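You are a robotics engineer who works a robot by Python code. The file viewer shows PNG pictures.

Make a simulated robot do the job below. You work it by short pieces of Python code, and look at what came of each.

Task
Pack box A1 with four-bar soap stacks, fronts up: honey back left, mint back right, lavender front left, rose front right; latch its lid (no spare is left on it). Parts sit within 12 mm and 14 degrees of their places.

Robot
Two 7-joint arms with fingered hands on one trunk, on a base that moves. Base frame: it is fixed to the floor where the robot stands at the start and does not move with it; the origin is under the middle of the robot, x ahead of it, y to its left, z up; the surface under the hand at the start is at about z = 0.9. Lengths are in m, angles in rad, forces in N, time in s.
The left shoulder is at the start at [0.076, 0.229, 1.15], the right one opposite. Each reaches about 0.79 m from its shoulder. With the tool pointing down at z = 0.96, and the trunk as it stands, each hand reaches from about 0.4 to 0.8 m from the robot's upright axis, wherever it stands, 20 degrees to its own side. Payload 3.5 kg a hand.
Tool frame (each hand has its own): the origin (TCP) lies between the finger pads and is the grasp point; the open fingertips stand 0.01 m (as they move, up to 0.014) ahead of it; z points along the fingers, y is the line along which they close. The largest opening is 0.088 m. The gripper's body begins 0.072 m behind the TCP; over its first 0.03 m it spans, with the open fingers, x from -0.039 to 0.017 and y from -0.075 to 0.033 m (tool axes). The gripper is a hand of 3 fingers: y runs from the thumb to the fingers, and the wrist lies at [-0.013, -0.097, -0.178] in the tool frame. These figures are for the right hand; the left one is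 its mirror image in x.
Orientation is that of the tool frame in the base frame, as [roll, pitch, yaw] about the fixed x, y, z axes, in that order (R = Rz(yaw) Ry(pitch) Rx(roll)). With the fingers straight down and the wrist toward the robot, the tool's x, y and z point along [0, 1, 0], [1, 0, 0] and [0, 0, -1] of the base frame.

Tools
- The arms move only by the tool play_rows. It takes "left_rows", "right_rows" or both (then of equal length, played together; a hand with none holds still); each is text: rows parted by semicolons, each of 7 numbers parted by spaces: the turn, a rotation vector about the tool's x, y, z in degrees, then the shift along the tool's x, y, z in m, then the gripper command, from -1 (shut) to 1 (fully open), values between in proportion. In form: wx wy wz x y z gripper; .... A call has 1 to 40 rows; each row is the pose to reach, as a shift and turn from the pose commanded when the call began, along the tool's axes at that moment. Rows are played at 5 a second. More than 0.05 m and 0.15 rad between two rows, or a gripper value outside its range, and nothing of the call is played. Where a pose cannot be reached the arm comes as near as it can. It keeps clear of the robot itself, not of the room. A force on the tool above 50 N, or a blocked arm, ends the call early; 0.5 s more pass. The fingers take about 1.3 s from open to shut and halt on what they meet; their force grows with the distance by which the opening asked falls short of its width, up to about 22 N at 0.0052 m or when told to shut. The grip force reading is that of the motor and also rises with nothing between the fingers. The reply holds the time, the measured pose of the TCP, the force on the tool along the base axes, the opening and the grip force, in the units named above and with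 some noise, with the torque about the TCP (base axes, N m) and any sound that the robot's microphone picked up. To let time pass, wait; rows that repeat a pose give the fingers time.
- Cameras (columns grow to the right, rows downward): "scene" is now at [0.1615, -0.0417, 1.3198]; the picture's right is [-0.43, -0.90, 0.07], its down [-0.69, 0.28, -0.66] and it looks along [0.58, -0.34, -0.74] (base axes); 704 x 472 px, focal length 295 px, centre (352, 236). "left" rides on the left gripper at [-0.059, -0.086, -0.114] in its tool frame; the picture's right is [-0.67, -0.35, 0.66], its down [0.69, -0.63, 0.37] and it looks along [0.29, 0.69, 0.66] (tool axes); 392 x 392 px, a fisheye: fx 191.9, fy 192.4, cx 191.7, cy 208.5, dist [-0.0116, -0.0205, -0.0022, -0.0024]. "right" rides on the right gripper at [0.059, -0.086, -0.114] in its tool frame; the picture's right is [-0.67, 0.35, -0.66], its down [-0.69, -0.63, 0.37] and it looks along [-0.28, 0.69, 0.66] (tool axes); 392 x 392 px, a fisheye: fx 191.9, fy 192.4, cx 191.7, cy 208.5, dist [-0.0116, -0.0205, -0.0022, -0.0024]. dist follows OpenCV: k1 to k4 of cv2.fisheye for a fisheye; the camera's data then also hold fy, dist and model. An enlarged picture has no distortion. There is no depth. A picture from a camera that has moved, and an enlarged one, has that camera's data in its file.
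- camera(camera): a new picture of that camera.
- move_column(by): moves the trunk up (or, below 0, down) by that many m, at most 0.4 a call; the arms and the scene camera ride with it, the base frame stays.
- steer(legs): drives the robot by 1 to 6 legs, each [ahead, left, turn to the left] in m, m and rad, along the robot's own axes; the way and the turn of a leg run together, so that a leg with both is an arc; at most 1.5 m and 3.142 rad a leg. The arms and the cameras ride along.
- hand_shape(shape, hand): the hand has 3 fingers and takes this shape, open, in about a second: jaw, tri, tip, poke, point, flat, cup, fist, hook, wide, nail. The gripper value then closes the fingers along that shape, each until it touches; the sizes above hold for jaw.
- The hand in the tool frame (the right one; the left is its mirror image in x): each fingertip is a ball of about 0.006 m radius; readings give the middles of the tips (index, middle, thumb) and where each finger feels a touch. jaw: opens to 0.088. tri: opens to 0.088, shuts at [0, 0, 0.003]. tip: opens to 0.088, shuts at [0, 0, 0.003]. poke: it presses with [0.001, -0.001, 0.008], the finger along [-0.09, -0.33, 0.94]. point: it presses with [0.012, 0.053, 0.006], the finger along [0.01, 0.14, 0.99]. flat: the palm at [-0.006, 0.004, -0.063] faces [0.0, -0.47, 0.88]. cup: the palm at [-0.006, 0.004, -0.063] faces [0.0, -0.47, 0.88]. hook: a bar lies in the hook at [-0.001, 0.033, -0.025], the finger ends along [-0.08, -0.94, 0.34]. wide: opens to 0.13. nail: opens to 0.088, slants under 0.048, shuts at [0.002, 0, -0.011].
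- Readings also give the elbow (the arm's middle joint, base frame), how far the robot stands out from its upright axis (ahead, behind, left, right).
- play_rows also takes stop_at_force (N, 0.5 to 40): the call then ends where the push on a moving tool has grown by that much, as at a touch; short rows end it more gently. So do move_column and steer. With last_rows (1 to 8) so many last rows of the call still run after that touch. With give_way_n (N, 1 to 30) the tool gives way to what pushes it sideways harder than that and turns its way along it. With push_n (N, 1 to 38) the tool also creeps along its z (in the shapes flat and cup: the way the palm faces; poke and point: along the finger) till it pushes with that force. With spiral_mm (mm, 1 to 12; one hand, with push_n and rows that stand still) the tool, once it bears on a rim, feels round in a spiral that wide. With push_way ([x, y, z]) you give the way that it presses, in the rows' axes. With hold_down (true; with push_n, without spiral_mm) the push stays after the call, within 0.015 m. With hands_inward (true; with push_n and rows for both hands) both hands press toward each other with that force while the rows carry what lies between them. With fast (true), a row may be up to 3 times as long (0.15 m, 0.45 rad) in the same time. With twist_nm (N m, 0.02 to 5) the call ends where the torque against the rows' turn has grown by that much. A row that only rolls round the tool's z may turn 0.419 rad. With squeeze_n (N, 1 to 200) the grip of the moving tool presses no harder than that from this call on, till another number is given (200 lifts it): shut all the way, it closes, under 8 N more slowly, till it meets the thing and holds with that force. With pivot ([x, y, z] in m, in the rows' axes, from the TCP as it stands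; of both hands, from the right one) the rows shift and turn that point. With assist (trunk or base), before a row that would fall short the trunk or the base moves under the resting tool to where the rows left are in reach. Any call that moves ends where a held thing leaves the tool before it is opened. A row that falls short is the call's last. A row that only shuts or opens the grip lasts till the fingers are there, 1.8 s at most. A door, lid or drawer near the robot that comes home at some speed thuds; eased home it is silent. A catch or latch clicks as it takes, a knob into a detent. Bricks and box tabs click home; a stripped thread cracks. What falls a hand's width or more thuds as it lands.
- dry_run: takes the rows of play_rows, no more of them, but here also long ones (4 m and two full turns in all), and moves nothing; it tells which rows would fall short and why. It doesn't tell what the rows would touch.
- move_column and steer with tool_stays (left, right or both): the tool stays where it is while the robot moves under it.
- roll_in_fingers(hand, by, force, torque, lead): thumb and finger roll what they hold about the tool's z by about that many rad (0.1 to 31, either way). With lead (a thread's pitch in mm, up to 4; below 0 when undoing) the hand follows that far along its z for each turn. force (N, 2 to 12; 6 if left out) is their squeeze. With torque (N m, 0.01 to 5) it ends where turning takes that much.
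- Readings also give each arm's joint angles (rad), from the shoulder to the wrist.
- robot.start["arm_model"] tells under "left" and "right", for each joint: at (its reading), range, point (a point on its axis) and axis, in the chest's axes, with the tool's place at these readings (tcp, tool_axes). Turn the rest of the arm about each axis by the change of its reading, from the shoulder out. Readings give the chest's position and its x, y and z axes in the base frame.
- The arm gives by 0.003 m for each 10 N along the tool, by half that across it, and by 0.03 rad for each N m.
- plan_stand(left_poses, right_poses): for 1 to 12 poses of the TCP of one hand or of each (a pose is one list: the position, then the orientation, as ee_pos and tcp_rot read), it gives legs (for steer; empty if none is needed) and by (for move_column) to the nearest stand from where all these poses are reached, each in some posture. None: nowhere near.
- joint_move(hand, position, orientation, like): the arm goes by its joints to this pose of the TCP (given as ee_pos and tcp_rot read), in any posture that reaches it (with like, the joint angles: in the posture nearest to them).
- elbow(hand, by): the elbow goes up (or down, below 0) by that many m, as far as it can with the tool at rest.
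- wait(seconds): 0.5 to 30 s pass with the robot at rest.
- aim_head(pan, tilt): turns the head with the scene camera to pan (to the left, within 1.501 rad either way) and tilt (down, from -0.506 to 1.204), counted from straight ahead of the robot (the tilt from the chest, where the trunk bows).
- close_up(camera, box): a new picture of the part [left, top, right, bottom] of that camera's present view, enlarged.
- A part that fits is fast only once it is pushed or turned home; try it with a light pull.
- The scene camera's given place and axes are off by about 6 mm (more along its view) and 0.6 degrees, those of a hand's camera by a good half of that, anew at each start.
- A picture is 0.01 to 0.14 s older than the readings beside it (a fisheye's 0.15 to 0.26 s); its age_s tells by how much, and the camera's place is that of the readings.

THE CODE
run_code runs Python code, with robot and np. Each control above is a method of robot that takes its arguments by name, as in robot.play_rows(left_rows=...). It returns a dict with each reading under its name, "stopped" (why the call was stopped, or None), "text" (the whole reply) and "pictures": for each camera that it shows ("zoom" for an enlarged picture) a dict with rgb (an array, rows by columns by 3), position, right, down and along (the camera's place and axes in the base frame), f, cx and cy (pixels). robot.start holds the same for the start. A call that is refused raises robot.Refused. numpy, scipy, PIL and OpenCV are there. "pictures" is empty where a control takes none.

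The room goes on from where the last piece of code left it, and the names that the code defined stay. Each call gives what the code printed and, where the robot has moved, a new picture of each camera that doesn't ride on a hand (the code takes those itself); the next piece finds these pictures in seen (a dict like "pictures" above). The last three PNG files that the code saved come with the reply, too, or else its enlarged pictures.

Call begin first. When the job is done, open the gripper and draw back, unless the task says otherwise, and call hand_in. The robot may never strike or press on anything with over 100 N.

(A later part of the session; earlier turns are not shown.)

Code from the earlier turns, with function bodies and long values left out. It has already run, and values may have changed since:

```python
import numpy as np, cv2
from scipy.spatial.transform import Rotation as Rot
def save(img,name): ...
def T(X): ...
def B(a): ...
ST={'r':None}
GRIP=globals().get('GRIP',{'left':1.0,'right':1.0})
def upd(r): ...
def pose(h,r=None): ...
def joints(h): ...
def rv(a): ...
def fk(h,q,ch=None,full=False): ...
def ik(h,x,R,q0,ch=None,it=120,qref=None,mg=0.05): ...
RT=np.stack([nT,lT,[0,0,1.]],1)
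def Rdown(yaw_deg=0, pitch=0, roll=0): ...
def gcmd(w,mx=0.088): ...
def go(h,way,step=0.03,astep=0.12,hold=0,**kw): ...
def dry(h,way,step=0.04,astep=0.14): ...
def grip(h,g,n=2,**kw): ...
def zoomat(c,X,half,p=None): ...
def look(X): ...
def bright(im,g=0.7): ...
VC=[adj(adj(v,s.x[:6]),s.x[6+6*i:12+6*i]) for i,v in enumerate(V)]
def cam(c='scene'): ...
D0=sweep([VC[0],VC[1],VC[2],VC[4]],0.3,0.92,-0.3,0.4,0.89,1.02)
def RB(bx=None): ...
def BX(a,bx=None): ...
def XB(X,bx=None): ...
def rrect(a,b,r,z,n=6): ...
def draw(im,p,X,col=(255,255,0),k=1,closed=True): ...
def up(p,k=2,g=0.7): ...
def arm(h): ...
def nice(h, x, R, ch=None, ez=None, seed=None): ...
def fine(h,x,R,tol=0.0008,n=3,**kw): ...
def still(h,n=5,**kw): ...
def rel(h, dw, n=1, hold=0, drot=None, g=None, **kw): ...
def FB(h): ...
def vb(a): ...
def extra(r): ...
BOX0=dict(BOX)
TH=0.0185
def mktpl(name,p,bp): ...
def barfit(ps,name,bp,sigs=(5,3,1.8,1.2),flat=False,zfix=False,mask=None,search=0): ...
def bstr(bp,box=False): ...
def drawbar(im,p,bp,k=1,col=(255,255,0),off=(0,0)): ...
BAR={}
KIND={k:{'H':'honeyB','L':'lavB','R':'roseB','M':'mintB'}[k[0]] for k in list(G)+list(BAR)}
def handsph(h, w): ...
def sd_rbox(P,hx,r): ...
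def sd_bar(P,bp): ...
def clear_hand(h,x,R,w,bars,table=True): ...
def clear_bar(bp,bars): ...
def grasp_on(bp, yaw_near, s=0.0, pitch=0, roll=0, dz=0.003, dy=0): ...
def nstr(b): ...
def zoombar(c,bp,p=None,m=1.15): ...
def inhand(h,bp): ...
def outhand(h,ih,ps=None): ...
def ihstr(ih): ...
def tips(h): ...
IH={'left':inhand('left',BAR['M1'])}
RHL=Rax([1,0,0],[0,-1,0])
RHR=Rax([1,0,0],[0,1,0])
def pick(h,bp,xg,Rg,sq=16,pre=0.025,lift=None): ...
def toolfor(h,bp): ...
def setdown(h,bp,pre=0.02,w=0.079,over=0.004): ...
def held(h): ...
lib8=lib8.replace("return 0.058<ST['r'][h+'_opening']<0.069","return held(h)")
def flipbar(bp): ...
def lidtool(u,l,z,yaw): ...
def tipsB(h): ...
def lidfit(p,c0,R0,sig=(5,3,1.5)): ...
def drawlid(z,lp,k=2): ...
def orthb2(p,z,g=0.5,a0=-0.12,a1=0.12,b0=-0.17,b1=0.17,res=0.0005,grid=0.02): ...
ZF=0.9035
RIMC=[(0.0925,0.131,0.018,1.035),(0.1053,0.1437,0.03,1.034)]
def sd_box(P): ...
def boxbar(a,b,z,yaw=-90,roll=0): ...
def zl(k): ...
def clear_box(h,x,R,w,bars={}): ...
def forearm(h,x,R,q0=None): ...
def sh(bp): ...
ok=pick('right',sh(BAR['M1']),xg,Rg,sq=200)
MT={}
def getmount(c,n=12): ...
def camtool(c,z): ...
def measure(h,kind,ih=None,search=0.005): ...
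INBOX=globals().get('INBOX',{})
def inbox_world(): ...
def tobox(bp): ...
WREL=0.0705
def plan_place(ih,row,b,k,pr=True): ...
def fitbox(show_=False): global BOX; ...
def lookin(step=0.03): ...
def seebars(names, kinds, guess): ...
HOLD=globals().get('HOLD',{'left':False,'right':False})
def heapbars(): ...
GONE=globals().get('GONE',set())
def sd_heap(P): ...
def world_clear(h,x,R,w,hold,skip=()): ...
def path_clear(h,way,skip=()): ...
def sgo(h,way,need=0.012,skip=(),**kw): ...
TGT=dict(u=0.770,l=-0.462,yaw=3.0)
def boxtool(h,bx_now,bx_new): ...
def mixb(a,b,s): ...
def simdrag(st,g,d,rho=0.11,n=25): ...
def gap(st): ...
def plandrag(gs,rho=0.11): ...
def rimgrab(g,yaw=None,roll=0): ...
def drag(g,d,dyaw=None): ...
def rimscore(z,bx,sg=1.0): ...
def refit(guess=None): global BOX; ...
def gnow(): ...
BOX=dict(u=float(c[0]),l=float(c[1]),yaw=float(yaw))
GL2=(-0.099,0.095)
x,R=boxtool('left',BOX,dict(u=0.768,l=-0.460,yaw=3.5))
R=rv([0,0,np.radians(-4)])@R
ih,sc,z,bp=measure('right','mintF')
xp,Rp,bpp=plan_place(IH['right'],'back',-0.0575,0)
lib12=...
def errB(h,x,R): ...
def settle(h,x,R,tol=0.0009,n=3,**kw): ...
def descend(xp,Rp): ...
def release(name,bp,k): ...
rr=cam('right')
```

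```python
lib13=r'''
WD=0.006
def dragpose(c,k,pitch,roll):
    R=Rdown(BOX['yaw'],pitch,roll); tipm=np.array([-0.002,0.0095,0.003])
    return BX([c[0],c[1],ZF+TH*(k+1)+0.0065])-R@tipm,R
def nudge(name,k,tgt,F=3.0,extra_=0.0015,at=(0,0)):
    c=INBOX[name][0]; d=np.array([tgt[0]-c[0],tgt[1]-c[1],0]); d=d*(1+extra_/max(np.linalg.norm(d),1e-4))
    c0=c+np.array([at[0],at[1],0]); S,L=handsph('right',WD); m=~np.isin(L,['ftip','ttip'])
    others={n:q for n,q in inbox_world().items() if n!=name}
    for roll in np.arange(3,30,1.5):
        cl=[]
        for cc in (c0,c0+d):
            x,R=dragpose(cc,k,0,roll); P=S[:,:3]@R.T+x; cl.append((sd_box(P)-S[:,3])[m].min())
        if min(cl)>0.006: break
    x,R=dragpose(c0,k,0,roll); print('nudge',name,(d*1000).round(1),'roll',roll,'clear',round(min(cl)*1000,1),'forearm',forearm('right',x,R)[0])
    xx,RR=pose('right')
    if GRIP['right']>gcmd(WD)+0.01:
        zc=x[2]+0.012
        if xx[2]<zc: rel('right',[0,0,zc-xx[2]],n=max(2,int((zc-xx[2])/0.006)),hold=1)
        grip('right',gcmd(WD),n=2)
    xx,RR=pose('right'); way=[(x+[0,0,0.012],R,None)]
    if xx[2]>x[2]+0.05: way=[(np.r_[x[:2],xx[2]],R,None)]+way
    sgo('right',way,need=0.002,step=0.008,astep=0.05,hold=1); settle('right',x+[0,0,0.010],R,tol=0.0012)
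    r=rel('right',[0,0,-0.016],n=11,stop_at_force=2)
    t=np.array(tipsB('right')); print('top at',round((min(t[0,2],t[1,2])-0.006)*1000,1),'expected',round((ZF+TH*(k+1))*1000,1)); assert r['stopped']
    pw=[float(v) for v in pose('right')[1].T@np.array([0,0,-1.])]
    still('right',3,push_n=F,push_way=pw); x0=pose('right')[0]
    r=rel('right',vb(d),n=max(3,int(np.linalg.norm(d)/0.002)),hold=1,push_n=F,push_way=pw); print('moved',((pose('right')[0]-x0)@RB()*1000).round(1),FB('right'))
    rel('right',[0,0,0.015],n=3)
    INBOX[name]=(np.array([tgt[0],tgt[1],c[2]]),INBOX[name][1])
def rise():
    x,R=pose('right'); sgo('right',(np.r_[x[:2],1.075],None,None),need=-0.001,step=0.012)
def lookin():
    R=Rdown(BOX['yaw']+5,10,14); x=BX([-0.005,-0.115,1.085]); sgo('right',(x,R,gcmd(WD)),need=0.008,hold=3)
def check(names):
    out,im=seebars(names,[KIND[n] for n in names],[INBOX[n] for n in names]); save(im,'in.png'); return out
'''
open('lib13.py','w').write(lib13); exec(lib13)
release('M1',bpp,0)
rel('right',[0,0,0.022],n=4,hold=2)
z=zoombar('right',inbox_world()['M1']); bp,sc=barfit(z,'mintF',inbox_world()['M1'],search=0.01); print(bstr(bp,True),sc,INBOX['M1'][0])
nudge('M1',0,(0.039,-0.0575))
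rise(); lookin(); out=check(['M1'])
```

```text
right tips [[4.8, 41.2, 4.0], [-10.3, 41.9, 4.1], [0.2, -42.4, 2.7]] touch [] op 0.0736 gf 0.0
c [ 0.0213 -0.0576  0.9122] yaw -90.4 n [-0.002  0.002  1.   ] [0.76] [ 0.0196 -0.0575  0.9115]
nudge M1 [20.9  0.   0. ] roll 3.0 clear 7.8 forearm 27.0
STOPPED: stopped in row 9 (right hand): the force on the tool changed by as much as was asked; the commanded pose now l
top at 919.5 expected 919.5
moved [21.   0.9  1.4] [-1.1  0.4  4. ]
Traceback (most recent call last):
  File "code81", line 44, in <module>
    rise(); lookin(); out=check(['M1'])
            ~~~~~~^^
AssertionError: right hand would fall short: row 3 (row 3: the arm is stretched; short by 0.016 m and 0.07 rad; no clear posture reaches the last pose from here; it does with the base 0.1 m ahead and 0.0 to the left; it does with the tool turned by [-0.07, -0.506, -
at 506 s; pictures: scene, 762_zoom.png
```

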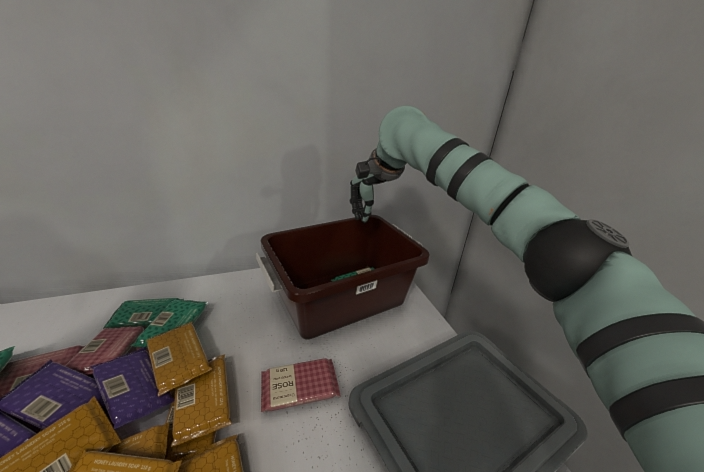

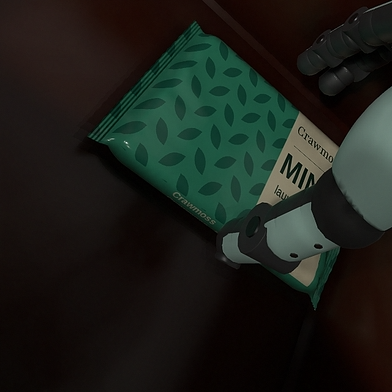

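```python
def lookin():
    R=Rdown(BOX['yaw']+3,5,10); x=BX([-0.022,-0.10,1.07]); sgo('right',(x,R,gcmd(WD)),need=0.008,hold=3)
lookin(); arm('right'); out=check(['M1'])
```

```text
right q [ 1.68  1.02 -0.97  0.93  2.06 -1.71  0.6 ] elbow [ 0.44  -0.642  1.169] wrist [ 0.713 -0.59   1.262]
M1 a,b,z [ 33.  -62.1 913.2] yaw -90.2 n [-0.014  0.007  1.   ] [0.57] rim [ 0.4  4.4 -0.3]
at 507 s; pictures: scene, in.png
```

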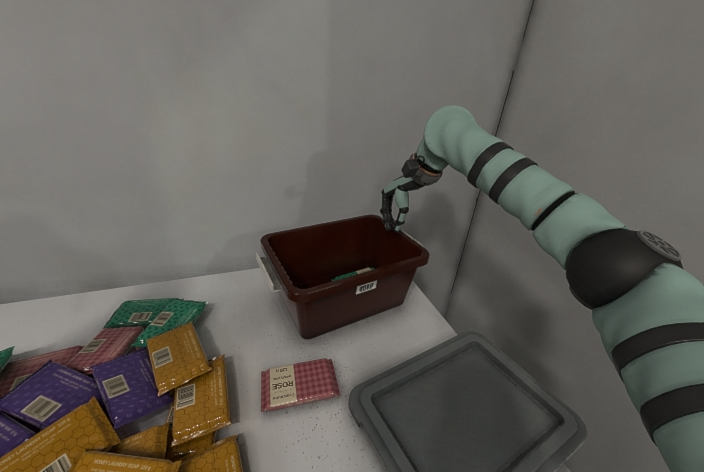

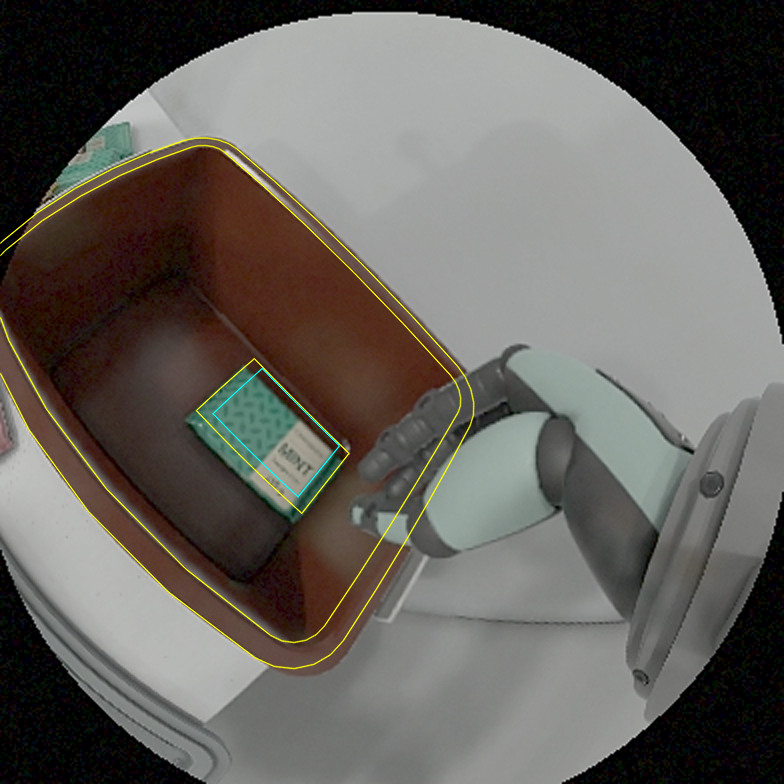

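```python
p=cam('right'); g=inbox_world()['M1']; z=zoombar('right',g,p,m=1.6)
bp,sc=barfit(z,'mintF',g,search=0.025,sigs=(3,2,1.5)); print(bstr(bp,True),sc)
zb=zoomat('right',BX([0,-0.02,0.96]),150,p)
save(np.hstack([drawbar(up(z,2,0.5),z,bp,2)[:480],orthb2(p,1.035)]),'a.png')
fitbox()
```

```text
c [ 0.022  -0.058   0.9133] yaw -90.5 n [-0.007  0.005  1.   ] [0.99]
box {'u': 0.7772, 'l': -0.448, 'yaw': 10.17} moved [-0.1  0.3  0.1]
at 507 s; pictures: a.png
```

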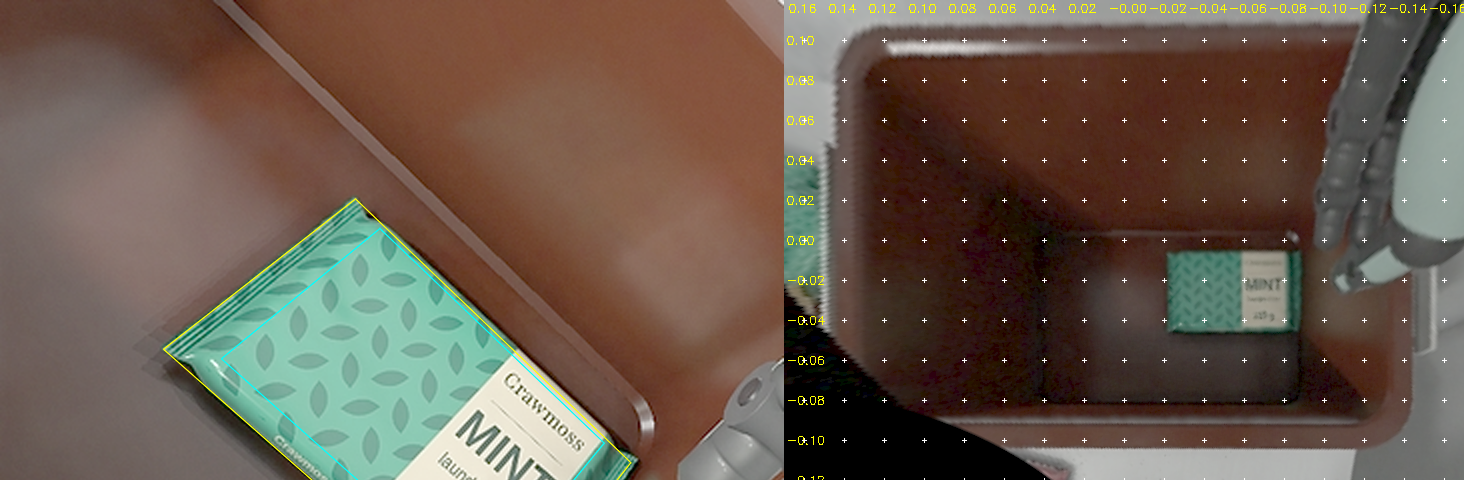

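```python
INBOX['M1']=(np.array([0.0215,-0.058,zl(0)]),rv([0,0,np.radians(-90.5)]))
lib14=r'''
PUSHOFF=globals().get('PUSHOFF',0.0)
def pushpose(c,yaw,k,roll,db=0.0):
    # tool pose at which the backs of the shut fingers just touch the near side of a bar at c
    S,L=handsph('right',WD); R=Rdown(BOX['yaw'],0,roll); bp=boxbar(c[0],c[1],zl(k),yaw)
    low=((S[:,:3]@R.T)[:,2]-S[:,3])[np.isin(L,['ftip','ttip'])&(S[:,3]>0.004)].min()
    x=BX([c[0]-0.09,c[1]+0.005+db,ZF+TH*k+0.003-low])
    for i in range(40):
        d=(sd_bar(S[:,:3]@R.T+x,bp)-S[:,3]).min()
        if d<1e-4: break
        x=x+vb([d,0,0])
    return x,R
def push_back(name,k,at=0.039,db=0.0):
    c,Rb=INBOX[name]; yaw=np.degrees(np.arctan2(Rb[1,0],Rb[0,0])); S,L=handsph('right',WD); m=~np.isin(L,['ftip','ttip'])
    for roll in np.arange(0,30,1.0):
        x,R=pushpose(c,yaw,k,roll,db); xs=x-vb([0.005,0,0]); cl=(sd_box(S[:,:3]@R.T+xs)-S[:,3])[m].min()
        if cl>0.005: break
    xe=x+vb([at-c[0]+PUSHOFF,0,0]); print('push',name,round((at-c[0])*1000,1),'roll',roll,'clear',round(cl*1000,1),'forearm',forearm('right',xs,R)[0],forearm('right',xe,R)[0])
    xx,RR=pose('right'); zc=ZF+TH*(k+1)+0.022
    if xx[2]<zc: rel('right',[0,0,zc-xx[2]],n=max(2,int((zc-xx[2])/0.006)),hold=1)
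    if GRIP['right']>gcmd(WD)+0.01: grip('right',gcmd(WD),n=2)
    xx,RR=pose('right'); zz=max(xx[2],zc+0.005)
    sgo('right',[(np.r_[xs[:2],zz],R,None),(np.r_[xs[:2],zc],R,None)],need=0.002,step=0.012,astep=0.06,hold=1); settle('right',np.r_[xs[:2],zc],R,tol=0.0012)
    r=go('right',(xs,R,None),step=0.004,stop_at_force=2.5); settle('right',xs,R,tol=0.001,n=2,stop_at_force=2.5)
    r=go('right',(xe,R,None),step=0.002,stop_at_force=3); 
    if not r['stopped']: settle('right',xe,R,tol=0.001,n=1)
    print('end',*errB('right',xe,R),FB('right'))
    rel('right',vb([-0.004,0,0.002]),n=1); rel('right',[0,0,0.025],n=4)
    INBOX[name]=(np.array([at,c[1],c[2]]),Rb)
def check(names,search=0.022,store=True):
    p=cam('right'); im=up(p,2,0.5)
    for c in RIMC: draw(im,p,BX(rrect(*c)),k=2)
    for nm in names:
        g=inbox_world()[nm]; z=zoombar('right',g,p,m=1.5); bp,sc=barfit(z,KIND[nm],g,search=search,sigs=(3,2,1.5)); c,R=tobox(bp)
        print(nm,'a,b,z',(c*1000).round(1),'(z %.1f)'%(INBOX[nm][0][2]*1000),'yaw %.1f'%np.degrees(np.arctan2(R[1,0],R[0,0])),'n',R[:,2].round(3),sc); drawbar(im,p,bp,2)
        if store and sc[0]>0.75: INBOX[nm]=(np.r_[c[:2],INBOX[nm][0][2]],rv([0,0,np.arctan2(R[1,0],R[0,0])]))
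    save(im[100:700,:560],'in.png')
'''
open('lib14.py','w').write(lib14); exec(lib14)
push_back('M1',0,0.037); rise(); lookin(); fitbox(); check(['M1'])
```

```text
push M1 15.5 roll 18.0 clear 5.2 forearm 31.9 31.1
end [-0.4 -0.1  0.2] [0.1 0.  0.2] [-1.  -0.3  1.4]
box {'u': 0.7797, 'l': -0.4482, 'yaw': 10.89} moved [ 2.5 -0.2  0.7]
M1 a,b,z [ 40.9 -57.7 911.6] (z 911.5) yaw -90.4 n [-0.009  0.005  1.   ] [0.99]
at 524 s; pictures: scene, in.png
```

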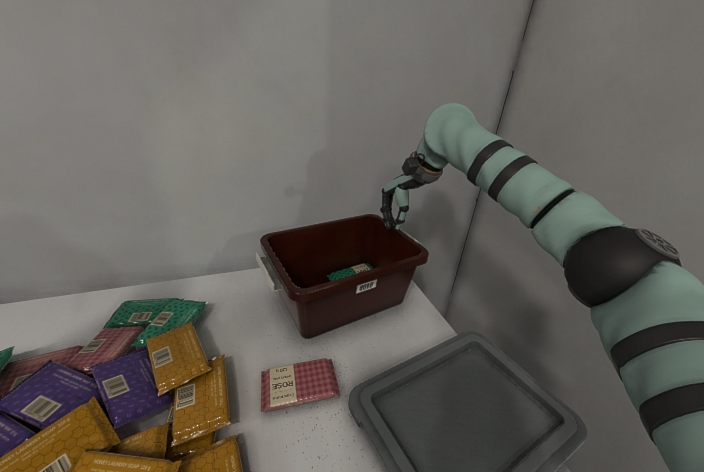

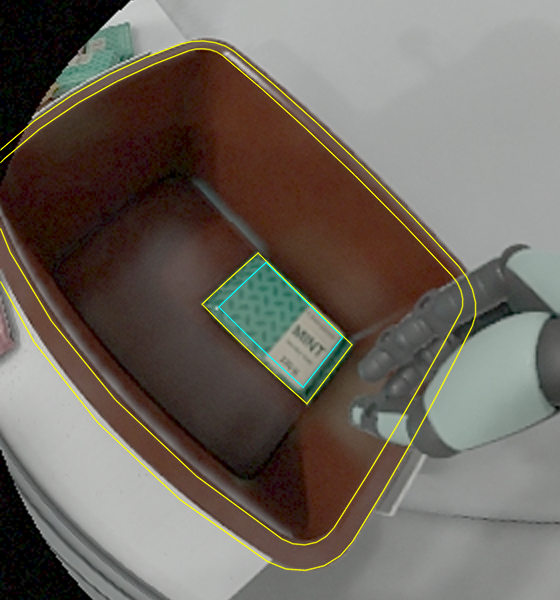

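```python
lib14=lib14.replace("x,R=pushpose(c,yaw,k,roll,db); xs=x-vb([0.005,0,0])","x,R=pushpose(c,yaw,k,roll,db); x=x-vb([0.003+0.003*roll/18,0,0]); xs=x-vb([0.003,0,0])").replace("if cl>0.005","if cl>0.004"); open('lib14.py','w').write(lib14); exec(lib14)
lib8=lib8.replace("    grip(h,-1,n=2,squeeze_n=sq); tips(h)","    if not r['stopped']: settle(h,xg,Rg,tol=0.0012,n=2,stop_at_force=3); print('err (tool)',(Rg.T@(pose(h)[0]-xg)*1000).round(1))\n    grip(h,-1,n=2,squeeze_n=sq); tips(h)").replace("fine(h,xg+up_*pre,Rg)","settle(h,xg+up_*pre,Rg,tol=0.0012)"); open('lib8.py','w').write(lib8); exec(lib8)
z=zoombar('scene',BAR['R1']); BAR['R1'],sc=barfit(z,'roseF',BAR['R1'],search=0.008); print(bstr(BAR['R1']),sc)
xg,Rg=grasp_on(sh(BAR['R1']),0,-0.001,pitch=3,dz=0.004)
way=[(B([0.62,-0.48,1.11]),Rdown(0,3,0),gcmd(0.078)),(B([0.555,-0.34,1.09]),Rg,None),(B([0.56,-0.325,0.97]),Rg,None),(xg+[0,0,0.028],Rg,None)]
print(path_clear('right',way,skip=('R1','heap')))
sgo('right',way,need=0.008,skip=('R1','heap'),step=0.02,hold=1); arm('right'); print(world_clear('right',xg,Rg,0.078,False,skip=('R1','table','heap')))
ok=pick('right',sh(BAR['R1']),xg,Rg,sq=200); print(ok)
GONE.add('R1'); HOLD['right']=True
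sgo('right',[(xg+[0,0,0.025],None,None),(B([0.56,-0.33,0.97]),None,None),(B([0.555,-0.36,1.09]),None,None),(B([0.60,-0.50,1.13]),Rdown(8,3,0),None)],need=0.0015,skip=('heap',),step=0.015,hold=1)
ih,sc,z,bp=measure('right','roseF'); print(ihstr(ih),sc); IH['right']=ih
fitbox(); xp,Rp,bpp=plan_place(IH['right'],'front',-0.0575,0)
```

```text
c [ 0.597  -0.324   0.9077] yaw 84.9 n [-0.001  0.     1.   ] [0.99]
(-0.00582017487779419, 'box', 'middle')
Traceback (most recent call last):
  File "code85", line 8, in <module>
    sgo('right',way,need=0.008,skip=('R1','heap'),step=0.02,hold=1); arm('right'); print(world_clear('right',xg,Rg,0.078,False,skip=('R1','table','heap')))
    ~~~^^^^^^^^^^^^^^^^^^^^^^^^^^^^^^^^^^^^^^^^^^^^^^^^^^^^^^^^^^^^
AssertionError: ('too near', (-0.00582017487779419, 'box', 'middle'))
at 524 s; pictures: 812_zoom.png
```

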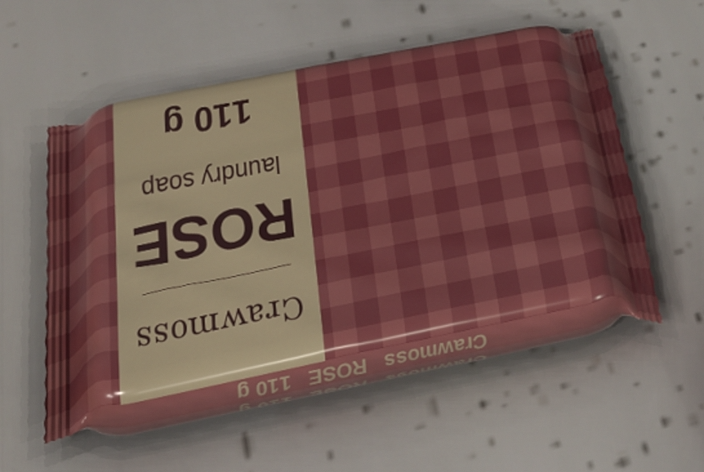

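```python
lib15=r'''
def sd_r2(p,a,b,r):
    q=np.stack([np.abs(p[...,0])-(a-r),np.abs(p[...,1])-(b-r)],-1)
    return np.linalg.norm(np.maximum(q,0),axis=-1)+np.minimum(q.max(-1),0)-r
def _ext(dh,dz): return np.where((dz>0)&(dh>0),np.hypot(dh,dz),np.maximum(dh,dz))
def sd_box(P):
    p=XB(P); z=np.minimum(p[...,2],1.035); a=0.0785+(z-0.903)*0.11; b=0.118+(z-0.903)*0.1
    s=sd_r2(p,a,b,0.016)
    wall=_ext(np.maximum(-s,s-0.003),p[...,2]-1.035)
    rim=_ext(np.maximum(-s,sd_r2(p,0.106,0.1445,0.028)),np.abs(p[...,2]-1.026)-0.009)
    q=p.copy(); q[...,1]=np.abs(q[...,1]); lat=sd_rbox(q-np.array([0,0.153,1.019]),(0.055,0.012,0.014),0.001)
    fl=np.where(s<0,p[...,2]-ZF,1.0)
    return np.minimum(np.minimum(wall,rim),np.minimum(lat,fl))
'''
open('lib15.py','w').write(lib15); exec(lib15)
print(path_clear('right',way,skip=('R1','heap')),world_clear('right',xg,Rg,0.078,False,skip=('R1','table','heap')))
sgo('right',way,need=0.008,skip=('R1','heap'),step=0.02,hold=1); arm('right')
ok=pick('right',sh(BAR['R1']),xg,Rg,sq=200); print(ok)
GONE.add('R1'); HOLD['right']=True
sgo('right',[(xg+[0,0,0.025],None,None),(B([0.56,-0.33,0.97]),None,None),(B([0.555,-0.36,1.09]),None,None),(B([0.60,-0.50,1.13]),Rdown(8,3,0),None)],need=0.0015,skip=('heap',),step=0.015,hold=1)
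ih,sc,z,bp=measure('right','roseF'); print(ihstr(ih),sc); IH['right']=ih
fitbox(); xp,Rp,bpp=plan_place(IH['right'],'front',-0.0575,0)
```

```text
(0.016948872104195222, 'box', 'middle') (0.021029046473363542, 'box', 'middle')
right q [ 1.69  0.93 -1.39  2.11  1.5  -1.74  2.27] elbow [ 0.455 -0.618  1.16 ] wrist [ 0.498 -0.333  1.118]
err (tool) [ 0.9  1.6 -1.8]
err (tool) [ 0.6 -1.2  1.2]
right tips [[5.1, 38.0, 4.1], [-9.6, 38.2, 2.2], [0.8, -38.1, 3.4]] touch [[4.9, 34.8, 4.0], [-8.9, 34.7, 3.4], [-0.7, -33.9, 2.5]] op 0.0664 gf 21.3
True
c(mm) [-1.2 -2.3  2.5] X [ 0.999 -0.001  0.05 ] Z [ 0.049 -0.007 -0.999] [0.98]
box {'u': 0.7804, 'l': -0.4479, 'yaw': 11.09} moved [0.7 0.3 0.2]
plan a,dz,roll,pitch [-33.5  24.6   6.7   0.1] min 2.0 [(1.2, 'M1', 'ftip'), (2.0, 'box', 'ttip'), (3.9, 'box', 'thumb'), (5.0, 'box', 'flange')] forearm (41.0, 0.0003, array([ 0.43 , -0.662,  1.133]))
at 543 s; pictures: scene, 827_zoom.png, 830_zoom.png
```

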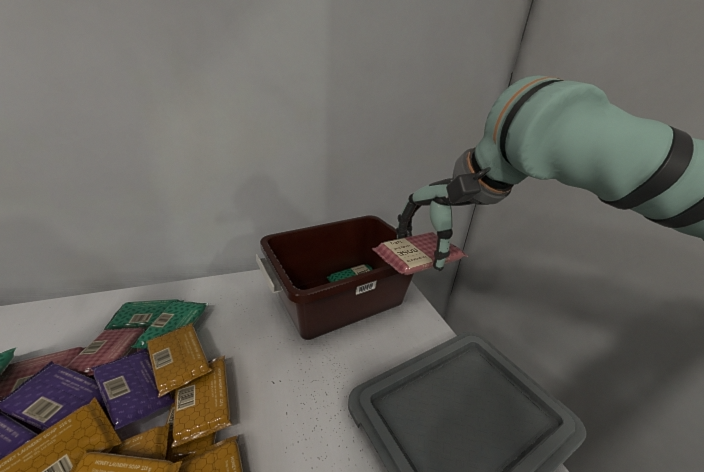

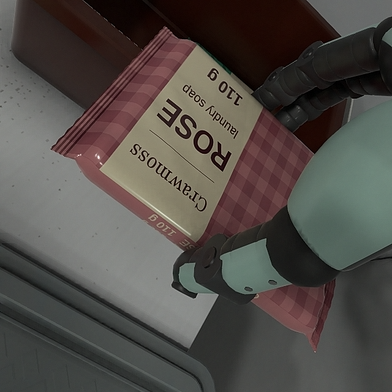

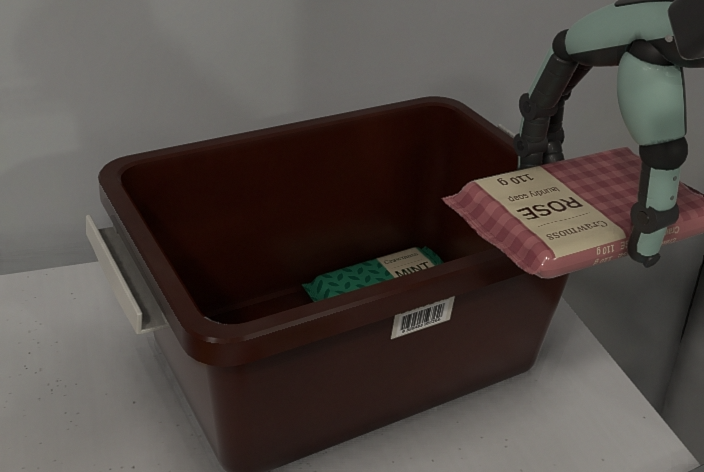

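```python
MT['right']=(np.array([0.0588,-0.086,-0.114]),MT['right'][1])
lib12=lib12.replace("(x-xx)*0.9","(x-xx)*0.65"); open('lib12.py','w').write(lib12); exec(lib12)
ih,sc,z,bp=measure('right','roseF'); print(ihstr(ih),sc); IH['right']=ih
xp,Rp,bpp=plan_place(IH['right'],'front',-0.0570,0)
descend(xp,Rp); release('R1',bpp,0); rise(); lookin(); fitbox(); check(['M1','R1'])
```

```text
c(mm) [-0.1 -0.4  3. ] X [ 0.999 -0.001  0.05 ] Z [ 0.049 -0.009 -0.999] [0.98]
plan a,dz,roll,pitch [-31.4  23.8   6.6   0. ] min 2.0 [(1.2, 'M1', 'ftip'), (2.2, 'box', 'ttip'), (4.0, 'box', 'thumb'), (5.0, 'box', 'flange')] forearm (40.8, 0.0003, array([ 0.43 , -0.663,  1.133]))
forearm (40.9, 0.0001, array([ 0.43 , -0.662,  1.11 ]))
at release [ 0.4 -0.2 -0.9] [0.2 0.1 0.2] [ 0.2  0.2 -1. ] forearm (40.1, 0.0002, array([ 0.431, -0.663,  1.111]))
right tips [[5.2, 41.2, 4.4], [-9.1, 40.9, 2.8], [0.0, -42.0, 2.8]] touch [] op 0.0713 gf 0.0
box {'u': 0.7798, 'l': -0.4481, 'yaw': 10.83} moved [-0.6 -0.2 -0.3]
M1 a,b,z [ 40.4 -57.4 914.3] (z 911.5) yaw -90.2 n [-0.01   0.002  1.   ] [0.99]
R1 a,b,z [-29.9 -58.8 913.9] (z 911.5) yaw 89.9 n [-0.006 -0.001  1.   ] [0.93]
at 563 s; pictures: scene, in.png
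```

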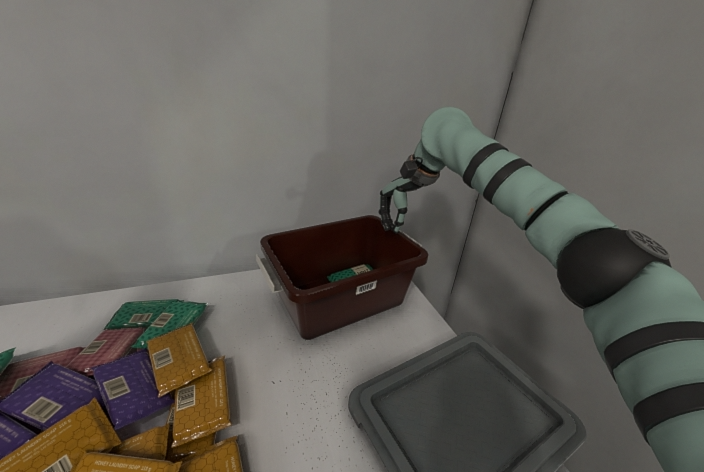

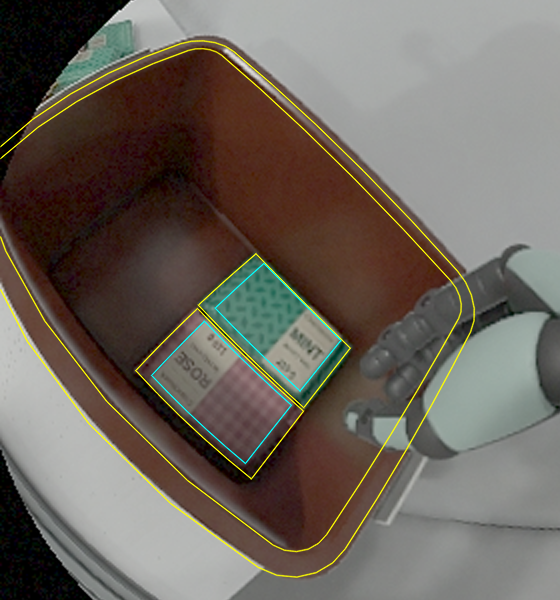

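```python
lib16=r'''
def pull_front(name,k,back,at=-0.037):
    c=INBOX[name][0]; ga=(c[0]+INBOX[back][0][0])/2-0.0008; W=0.022; S,L=handsph('right',W); m=~np.isin(L,['ftip','ttip']); d=at-c[0]
    tipm=np.array([-0.002,W/2+0.0063,0.003]); top=ZF+TH*(k+1)
    for roll in np.arange(10,30,1.0):
        R=Rdown(BOX['yaw'],0,roll); x=BX([ga,c[1],top+0.006])-R@tipm; cl=(sd_box(S[:,:3]@R.T+x+vb([d-0.002,0,-0.005]))-S[:,3])[m].min()
        if cl>0.005: break
    print('pull',name,round(d*1000,1),'roll',roll,'clear',round(cl*1000,1),'forearm',forearm('right',x,R)[0])
    xx,RR=pose('right')
    sgo('right',[(np.r_[x[:2],max(xx[2],x[2]+0.02)],R,gcmd(W)),(x+[0,0,0.012],R,None)],need=0.002,step=0.012,astep=0.06,hold=1); settle('right',x+[0,0,0.008],R,tol=0.001)
    r=rel('right',[0,0,-0.016],n=11,stop_at_force=2); t=np.array(tipsB('right')); print('tips a',(t[:2,0]*1000).round(1),'sunk',((top+0.006-t[:2,2])*1000).round(1))
    pw=[float(v) for v in pose('right')[1].T@np.array([0,0,-1.])]
    want=at+0.0325+0.0045; dd=want-t[:2,0].mean()
    still('right',2,push_n=2,push_way=pw)
    r=rel('right',vb([dd,0,0]),n=max(3,int(abs(dd)/0.0015)),hold=1,push_n=2,push_way=pw); t=np.array(tipsB('right')); print('tips a',(t[:2,0]*1000).round(1),'sunk',((top+0.006-t[:2,2])*1000).round(1),FB('right'))
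    rel('right',[0,0,0.025],n=5); INBOX[name]=(np.array([at,c[1],c[2]]),INBOX[name][1])
'''
open('lib16.py','w').write(lib16); exec(lib16)
pull_front('R1',0,'M1'); rise(); lookin(); fitbox(); check(['M1','R1'])
```

```text
pull R1 -7.1 roll 10.0 clear 10.1 forearm 37.2
STOPPED: stopped in row 10 (right hand): the force on the tool changed by as much as was asked; the commanded pose now 
tips a [3.6 3.1] sunk [2.2 1.9]
tips a [0.2 3. ] sunk [2.9 3.8] [ 0.  -0.1  2.2]
box {'u': 0.7797, 'l': -0.4484, 'yaw': 10.84} moved [-0.1 -0.3  0. ]
M1 a,b,z [ 40.5 -57.7 912.4] (z 911.5) yaw -91.0 n [-0.008  0.004  1.   ] [0.99]
R1 a,b,z [-32.  -59.4 912. ] (z 911.5) yaw 89.6 n [-0.01   0.001  1.   ] [0.94]
at 578 s; pictures: scene, in.png
```

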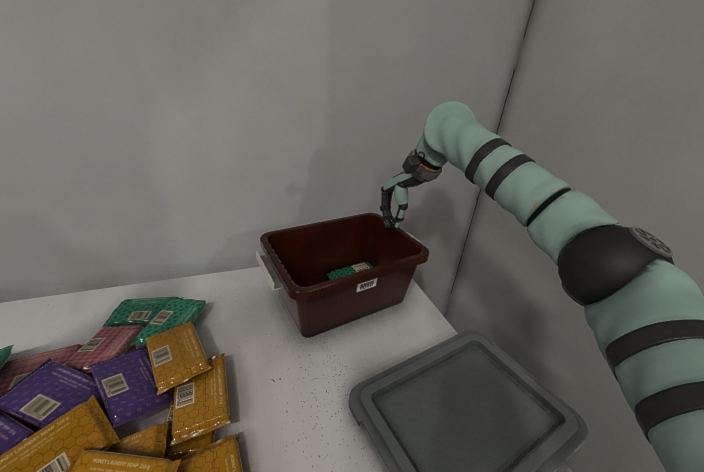

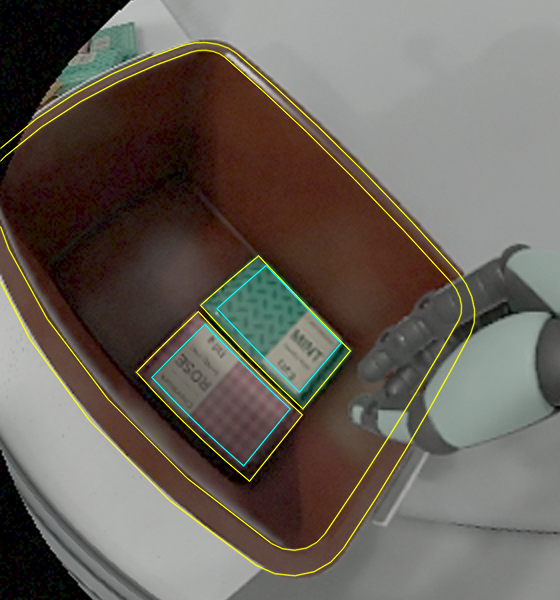

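```python
lib16=lib16.replace("want=at+0.0325+0.0045","want=at+0.0325+0.0015"); open('lib16.py','w').write(lib16); exec(lib16)
pull_front('R1',0,'M1'); rise(); lookin(); fitbox(); check(['M1','R1'])
```

```text
pull R1 -5.0 roll 10.0 clear 10.1 forearm 37.0
STOPPED: stopped in row 10 (right hand): the force on the tool changed by as much as was asked; the commanded pose now 
tips a [1.8 2.5] sunk [4.5 3.6]
tips a [-3.  -1.7] sunk [5.2 5.7] [0.2 0.4 0.4]
box {'u': 0.7799, 'l': -0.448, 'yaw': 10.89} moved [0.2 0.4 0.1]
M1 a,b,z [ 41.2 -56.2 913.2] (z 911.5) yaw -90.9 n [-0.007  0.004  1.   ] [0.99]
R1 a,b,z [-36.7 -56.4 912.4] (z 911.5) yaw 89.7 n [-0.009  0.006  1.   ] [0.93]
at 593 s; pictures: scene, in.png
```

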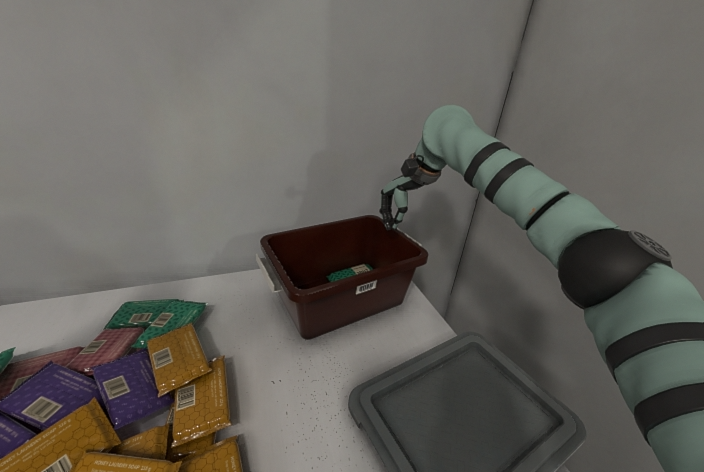

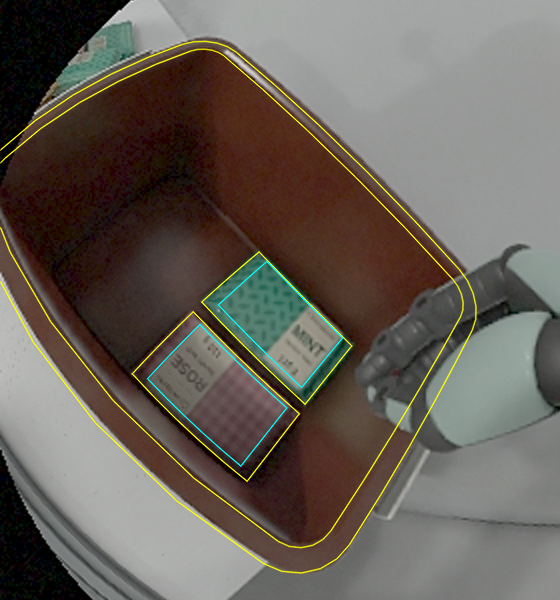

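```python
ok_=(D0['cf']>0.5)&(D0['H']>0.905)&(D0['H']<0.975)
CLOUD=B(np.stack([D0['U'],D0['L'],D0['H']],-1)[::2,::2][ok_[::2,::2]])
BAR0={k:v for k,v in BAR.items()}
own=np.min([sd_bar(CLOUD,b) for k,b in BAR0.items()],0)
CLOUD=CLOUD[own>0.011]; print(len(CLOUD))
lib17=r'''
def plan_pick(h,name,yaw_near,s0,pr=True,srange=0.004,pitches=(0,)):
    bp=sh(BAR[name]); oth={k:sh(b) for k,b in heapbars().items() if k!=name and np.linalg.norm(b[0]-bp[0])<0.17}
    near=CLOUD[np.linalg.norm((CLOUD-bp[0])[:,:2],axis=1)<0.1]; res=[]
    for s in s0+np.array([0,-srange,srange]):
      for pitch in pitches:
        for dz in (0.003,0.0045,0.006):
          for w,dy in ((0.079,0),(0.075,0),(0.077,0.002),(0.077,-0.002),(0.072,0)):
            x,R=grasp_on(bp,yaw_near,s,pitch,dz=dz,dy=dy); worst=(9,'','')
            for ww,up_ in ((w,0),(w,0.008),(w,0.02),(0.066,0)):
                c=clear_hand(h,x-R[:,2]*up_,R,ww,oth)[0]; c=(c[0]+(2 if c[1]=='table' else 0),c[1],c[2])
                if c[0]<worst[0]: worst=c
            selfc=(w-0.065)/2*1000-abs(dy)*1000
            res.append((min(worst[0],3.5)+0.5*min(selfc,4.5)-0.5*(dz-0.003)*1000-abs(s-s0)*100-abs(pitch)*0.05,s,pitch,dz,w,dy,worst,x,R))
    b=max(res,key=lambda a:a[0]); S,L=handsph(h,b[4]); P=S[:,:3]@b[8].T+b[7]
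    cc=(np.linalg.norm(near[:,None]-P[None,:30],axis=2)-S[:30,3]) if len(near) else np.ones((1,1))
    if pr: print(name,'s %.3f pitch %d dz %.4f w %.3f dy %.3f'%b[1:6],b[6],'cloud %.1f (%d)'%(cc.min()*1000,(cc.min(1)<0).sum()),'|',nstr(nice(h,b[7],b[8])))
    return b[7],b[8],b[4]
def liftdir(name):
    bp=BAR[name]; oth={k:b for k,b in heapbars().items() if k!=name and np.linalg.norm(b[0]-bp[0])<0.16}; best=None
    for t in (0,0.3,0.7,1.5):
        for az in (np.radians(np.arange(0,360,45)) if t else [0]):
            d=bp[1]@np.array([t*np.cos(az),t*np.sin(az),1]); d/=np.linalg.norm(d)
            c=min([clear_bar((bp[0]+d*s,bp[1]),oth)[0] for s in (0.004,0.008,0.014,0.022)]) if oth else (9,'')
            sc=min(c[0],0.5)-t
            if best is None or sc>best[0]: best=(sc,d,c,t)
    print('lift',T(best[1]).round(2),best[2]); return best[1]
def rescan(names,k=None):
    p=cam()
    for n in names:
        z=zoombar('scene',BAR[n],p,m=1.3); bp,sc=barfit(z,KIND[n],BAR[n],search=0.006); d=T(bp[0]-BAR[n][0])*1000
        print(n,'moved',d.round(1),'turn %.1f'%np.degrees(Rot.from_matrix(bp[1]@BAR[n][1].T).magnitude()),sc,bstr(bp))
        if sc[0]>0.55 and (np.linalg.norm(d)>2.0): BAR[n]=bp
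    return drawbar(bright(z['rgb']).copy(),z,BAR[names[-1]])
HB=B([0.60,-0.25,1.225]); PARK_R=(B([0.62,-0.52,1.17]),Rdown(10,10,0))
LB=globals().get('LB',[])
def fetch(name,xg,Rg,w,ld=None):
    h='left'; x,R=pose(h); xa=xg-Rg[:,2]*0.06; za=max(xa[2],1.04)
    sgo(h,[(np.r_[xa[:2],max(za+0.04,1.10)],Rg,gcmd(w)),(np.r_[xa[:2],za],Rg,None)],need=0.012,hold=1)
    q,e=ik(h,xg,Rg,joints(h)); P=fk(h,q,full=True)[2]; print('elbow',T(P[3]).round(3),'e',round(e,4))
    if P[3][2]<1.05: r=upd(robot.elbow(hand=h,by=0.06)); extra(r); arm(h)
    t=dry(h,[(xa,None,None),(xg,None,None)],step=0.02); assert t.startswith('every'),t[:200]
    go(h,(xa,Rg,None),step=0.015)
    ok=pick(h,sh(BAR[name]),xg,Rg,sq=200,pre=0.03)
    if not ok: print('PICK FAILED'); return False
    t=np.array(ST['r'][h+'_fingertips']); c=IH[h][0].copy(); c[1]=((t[0,1]+t[1,1])/2+t[2,1])/2; IH[h]=(c,IH[h][1])
    ih,sc,z,bp=measure(h,KIND[name]); print('geom',ihstr(IH[h])); print('cam ',ihstr(ih),sc)
    if sc[0]>0.6: LB.append(IH[h][0]-ih[0])
    ld=liftdir(name) if ld is None else ld
    r=rel(h,ld*0.024,n=8,stop_at_force=5); print('F',ST['r'][h+'_contact_force'])
    GONE.add(name); HOLD[h]=True
    if r['stopped']: return False
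    rel(h,[0,0,0.04],n=5,hold=1); return held(h)
def lmeas(name):
    b=np.median(LB,0); ih,sc,z,bp=measure('left',KIND[name],ih=(IH['left'][0]-b,IH['left'][1]),search=0.004); ih=(ih[0]+b,ih[1]); print('left holds',ihstr(ih),sc)
    if sc[0]>0.55: IH['left']=ih
    return sc[0]
def handover(name,s,pitch,dz=0.0035):
    x,R=pose('left'); lmeas(name)
    sgo('right',(HB+B([0,-0.16,-s]),RHR@rv([0,np.radians(pitch),0]),gcmd(0.081)),need=0.012,hold=0) if np.linalg.norm(pose('right')[0]-HB-B([0,-0.16,-s]))>0.02 else None
    xl=HB-RHL@IH['left'][0]
    sgo('left',[(np.r_[x[:2],max(x[2],1.08)],None,None),(xl,RHL,None)],need=0.008,step=0.02,astep=0.08,hold=2); arm('left')
    assert held('left'); assert lmeas(name)>0.5
    bf_=flipbar(outhand('left',IH['left'])); xr,Rr=grasp_on(bf_,0,s,pitch,dz=dz)
    S,L=handsph('right',0.081); xo,Ro=pose('left'); So,_=handsph('left',0.065)
    gap=(np.linalg.norm((S[:,:3]@Rr.T+xr)[:,None]-(So[:,:3]@Ro.T+xo)[None],axis=2)-S[:,3:4]-So[:,3]).min(); print('finger gap',round(gap*1000,1)); assert gap>0.002
    n=-bf_[1][:,2]
    sgo('right',(xr-n*0.03,Rr,gcmd(0.081)),need=0.005,hold=1); settle('right',xr-n*0.025,Rr,tol=0.0012)
    r=go('right',(xr,Rr,None),step=0.004,stop_at_force=3); assert not r['stopped']; settle('right',xr,Rr,tol=0.0012,n=2,stop_at_force=3)
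    print('err',(Rr.T@(pose('right')[0]-xr)*1000).round(1))
    grip('right',-1,n=2,squeeze_n=200); tips('right'); assert held('right')
    IH['right']=inhand('right',bf_)
    grip('left',gcmd(0.082),n=2); HOLD['left']=False; HOLD['right']=True; KIND[name]=KIND[name][:-1]+'F'
    rel('left',-n*-0.0+(-pose('left')[1][:,2])*0.06,n=4)
    assert held('right')
def park_both():
    sgo('left',(B([0.58,0.0,1.2]),Rdown(-25),None),need=0.01)
    sgo('right',PARK_R+(None,),need=0.01,step=0.02,astep=0.08,hold=1)
'''
open('lib17.py','w').write(lib17); exec(lib17)
MT['left']=(np.array([-0.059,-0.086,-0.114]),MT['left'][1])
sgo('right',[(BX([-0.05,-0.1,1.12]),None,None),PARK_R+(gcmd(0.081),)])
look(B([0.65,-0.1,0.93])); save(rescan(['L4','M4','Hh','Hc']),'a.png')
for nm,y,s0 in [('Hc',-72,0.022),('L1',17,0.022),('M2',25,-0.023),('Ha',0,0.022),('Hd',-24,0.022),('Hb',30,0.022),('M3',4,-0.023),('R2',7,-0.023)]:
    plan_pick('left',nm,y,s0)
```

```text
9068
L4 moved [ 0.1  0.2 -0.6] turn 0.1 [0.76] c [ 0.6469 -0.0945  0.9316] yaw -151.1 n [ 0.074 -0.281  0.957]
M4 moved [-1.   0.   0.3] turn 0.2 [0.83] c [ 0.7665 -0.1264  0.9239] yaw 154.7 n [-0.003 -0.     1.   ]
Hh moved [-1.7 -0.1  1.7] turn 0.4 [0.64] c [ 0.6062 -0.1865  0.925 ] yaw -175.8 n [-0.004  0.011  1.   ]
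Hc moved [-2.2 -0.3  1.7] turn 0.4 [0.79] c [ 0.6747 -0.1494  0.9411] yaw -162.0 n [-0.002  0.01   1.   ]
Hc s 0.022 pitch 0 dz 0.0060 w 0.077 dy 0.002 (-0.2, 'L4', 'ttip') cloud 2.6 (0) | [ 1.32  0.87 -0.86  1.59  2.   -1.39  0.03] elbow [0.44 0.14 1.07] mg 0.86
L1 s 0.022 pitch 0 dz 0.0045 w 0.075 dy 0.000 (3.6, 'Ha', 'ttip') cloud 36.3 (0) | [ 1.31  1.57 -1.11  1.85  1.54 -1.28  1.42] elbow [0.31 0.26 1.16] mg 0.87
M2 s -0.023 pitch 0 dz 0.0030 w 0.079 dy 0.000 (9, '', '') cloud 4.4 (0) | [ 1.16  1.83 -1.29  1.54  1.8  -0.74  0.79] elbow [0.24 0.28 1.19] mg 0.74
Ha s 0.026 pitch 0 dz 0.0045 w 0.075 dy 0.000 (-4.9, 'L1', 'ftip') cloud 10.8 (0) | [ 1.3   1.66 -1.11  1.99  1.83 -1.19  1.03] elbow [0.29 0.27 1.17] mg 0.73
Hd s 0.022 pitch 0 dz 0.0030 w 0.079 dy 0.000 (9, '', '') cloud -3.6 (15) | None
Hb s 0.022 pitch 0 dz 0.0030 w 0.079 dy 0.000 (-13.7, 'Hd', 'thumb') cloud 31.6 (0) | None
M3 s -0.023 pitch 0 dz 0.0030 w 0.079 dy 0.000 (5.4, 'table', 'ftip') cloud -4.3 (41) | [ 1.21  1.17 -0.79  0.66  2.03 -1.17  0.07] elbow [0.39 0.22 1.09] mg 0.82
R2 s -0.023 pitch 0 dz 0.0045 w 0.079 dy 0.000 (3.9, 'table', 'ftip') cloud -4.8 (36) | None
at 596 s; pictures: scene, a.png
```

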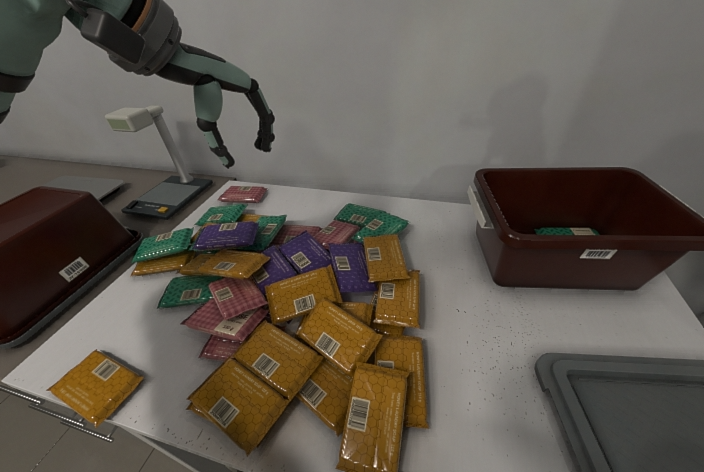

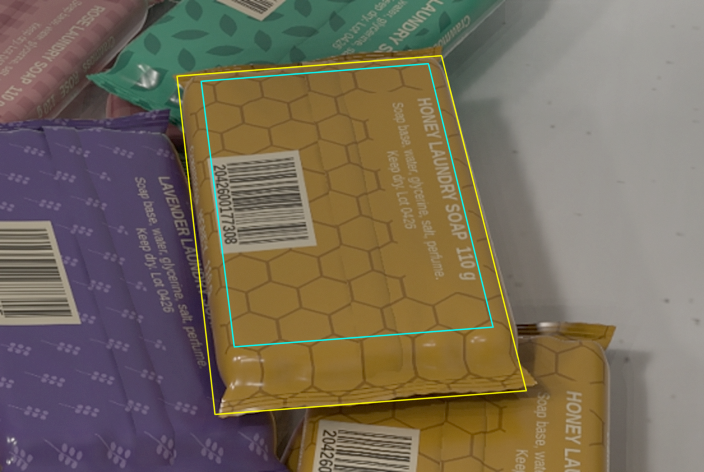

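```python
BAR['Hc']=BAR0['Hc']; BAR['Hh']=BAR0['Hh']
z=zoombar('scene',BAR['Hc'],m=1.2); bp,sc=barfit([z,VC[4],VC[2],VC[0]],'honeyB',BAR['Hc'],sigs=(2,1.2)); print(bstr(bp),sc,bstr(BAR['Hc']))
BAR['Hc']=bp; mktpl('honeyB',z,bp)
xg,Rg,w=plan_pick('left','Hc',-72,0.022)
ok=fetch('Hc',xg,Rg,w); print(ok); lmeas('Hc'); save(up(cam('left')),'a.png')
```

```text
c [ 0.6767 -0.1491  0.9394] yaw -161.9 n [-0.007  0.01   1.   ] [0.79, 0.74, 0.69, 0.72] c [ 0.6769 -0.1491  0.9394] yaw -161.8 n [-0.008  0.009  1.   ]
Hc s 0.022 pitch 0 dz 0.0060 w 0.077 dy 0.002 (-1.9, 'L4', 'ttip') cloud 0.9 (0) | [ 1.32  0.87 -0.86  1.58  1.99 -1.38  0.02] elbow [0.44 0.14 1.07] mg 0.87
elbow [0.44  0.105 0.995] e 0.0
left q [ 1.51  0.91 -0.82  1.54  2.19 -1.56  0.14] elbow [0.451 0.138 1.122] wrist [ 0.636 -0.058  1.22 ]
err (tool) [-1.   0.5  1.2]
err (tool) [ 0.1 -1.3  0.8]
left tips [[-4.6, 38.0, 3.5], [8.9, 38.1, 3.4], [-0.7, -38.4, 3.3]] touch [[-4.9, 34.8, 4.0], [9.3, 34.2, 3.1], [0.3, -34.1, 3.1]] op 0.0674 gf 21.7
geom c(mm) [22.  -0.2  5.6] X [-1.    -0.    -0.001] Z [ 0.001  0.004 -1.   ]
cam  c(mm) [22.9 -2.2  5.4] X [-1.    -0.001 -0.001] Z [ 0.001 -0.001 -1.   ] [0.84]
lift [-0.01  0.01  1.  ] (3.4, 'L4')
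F [0.0, 0.7, -2.3]
STOPPED: stopped in row 4 (left hand): the held thing left the tool; the commanded pose is now the measured one
False
left holds c(mm) [24.4  0.9  3.7] X [-0.998 -0.06  -0.01 ] Z [ 0.009  0.021 -1.   ] [0.09]
at 611 s; pictures: scene, a.png
```

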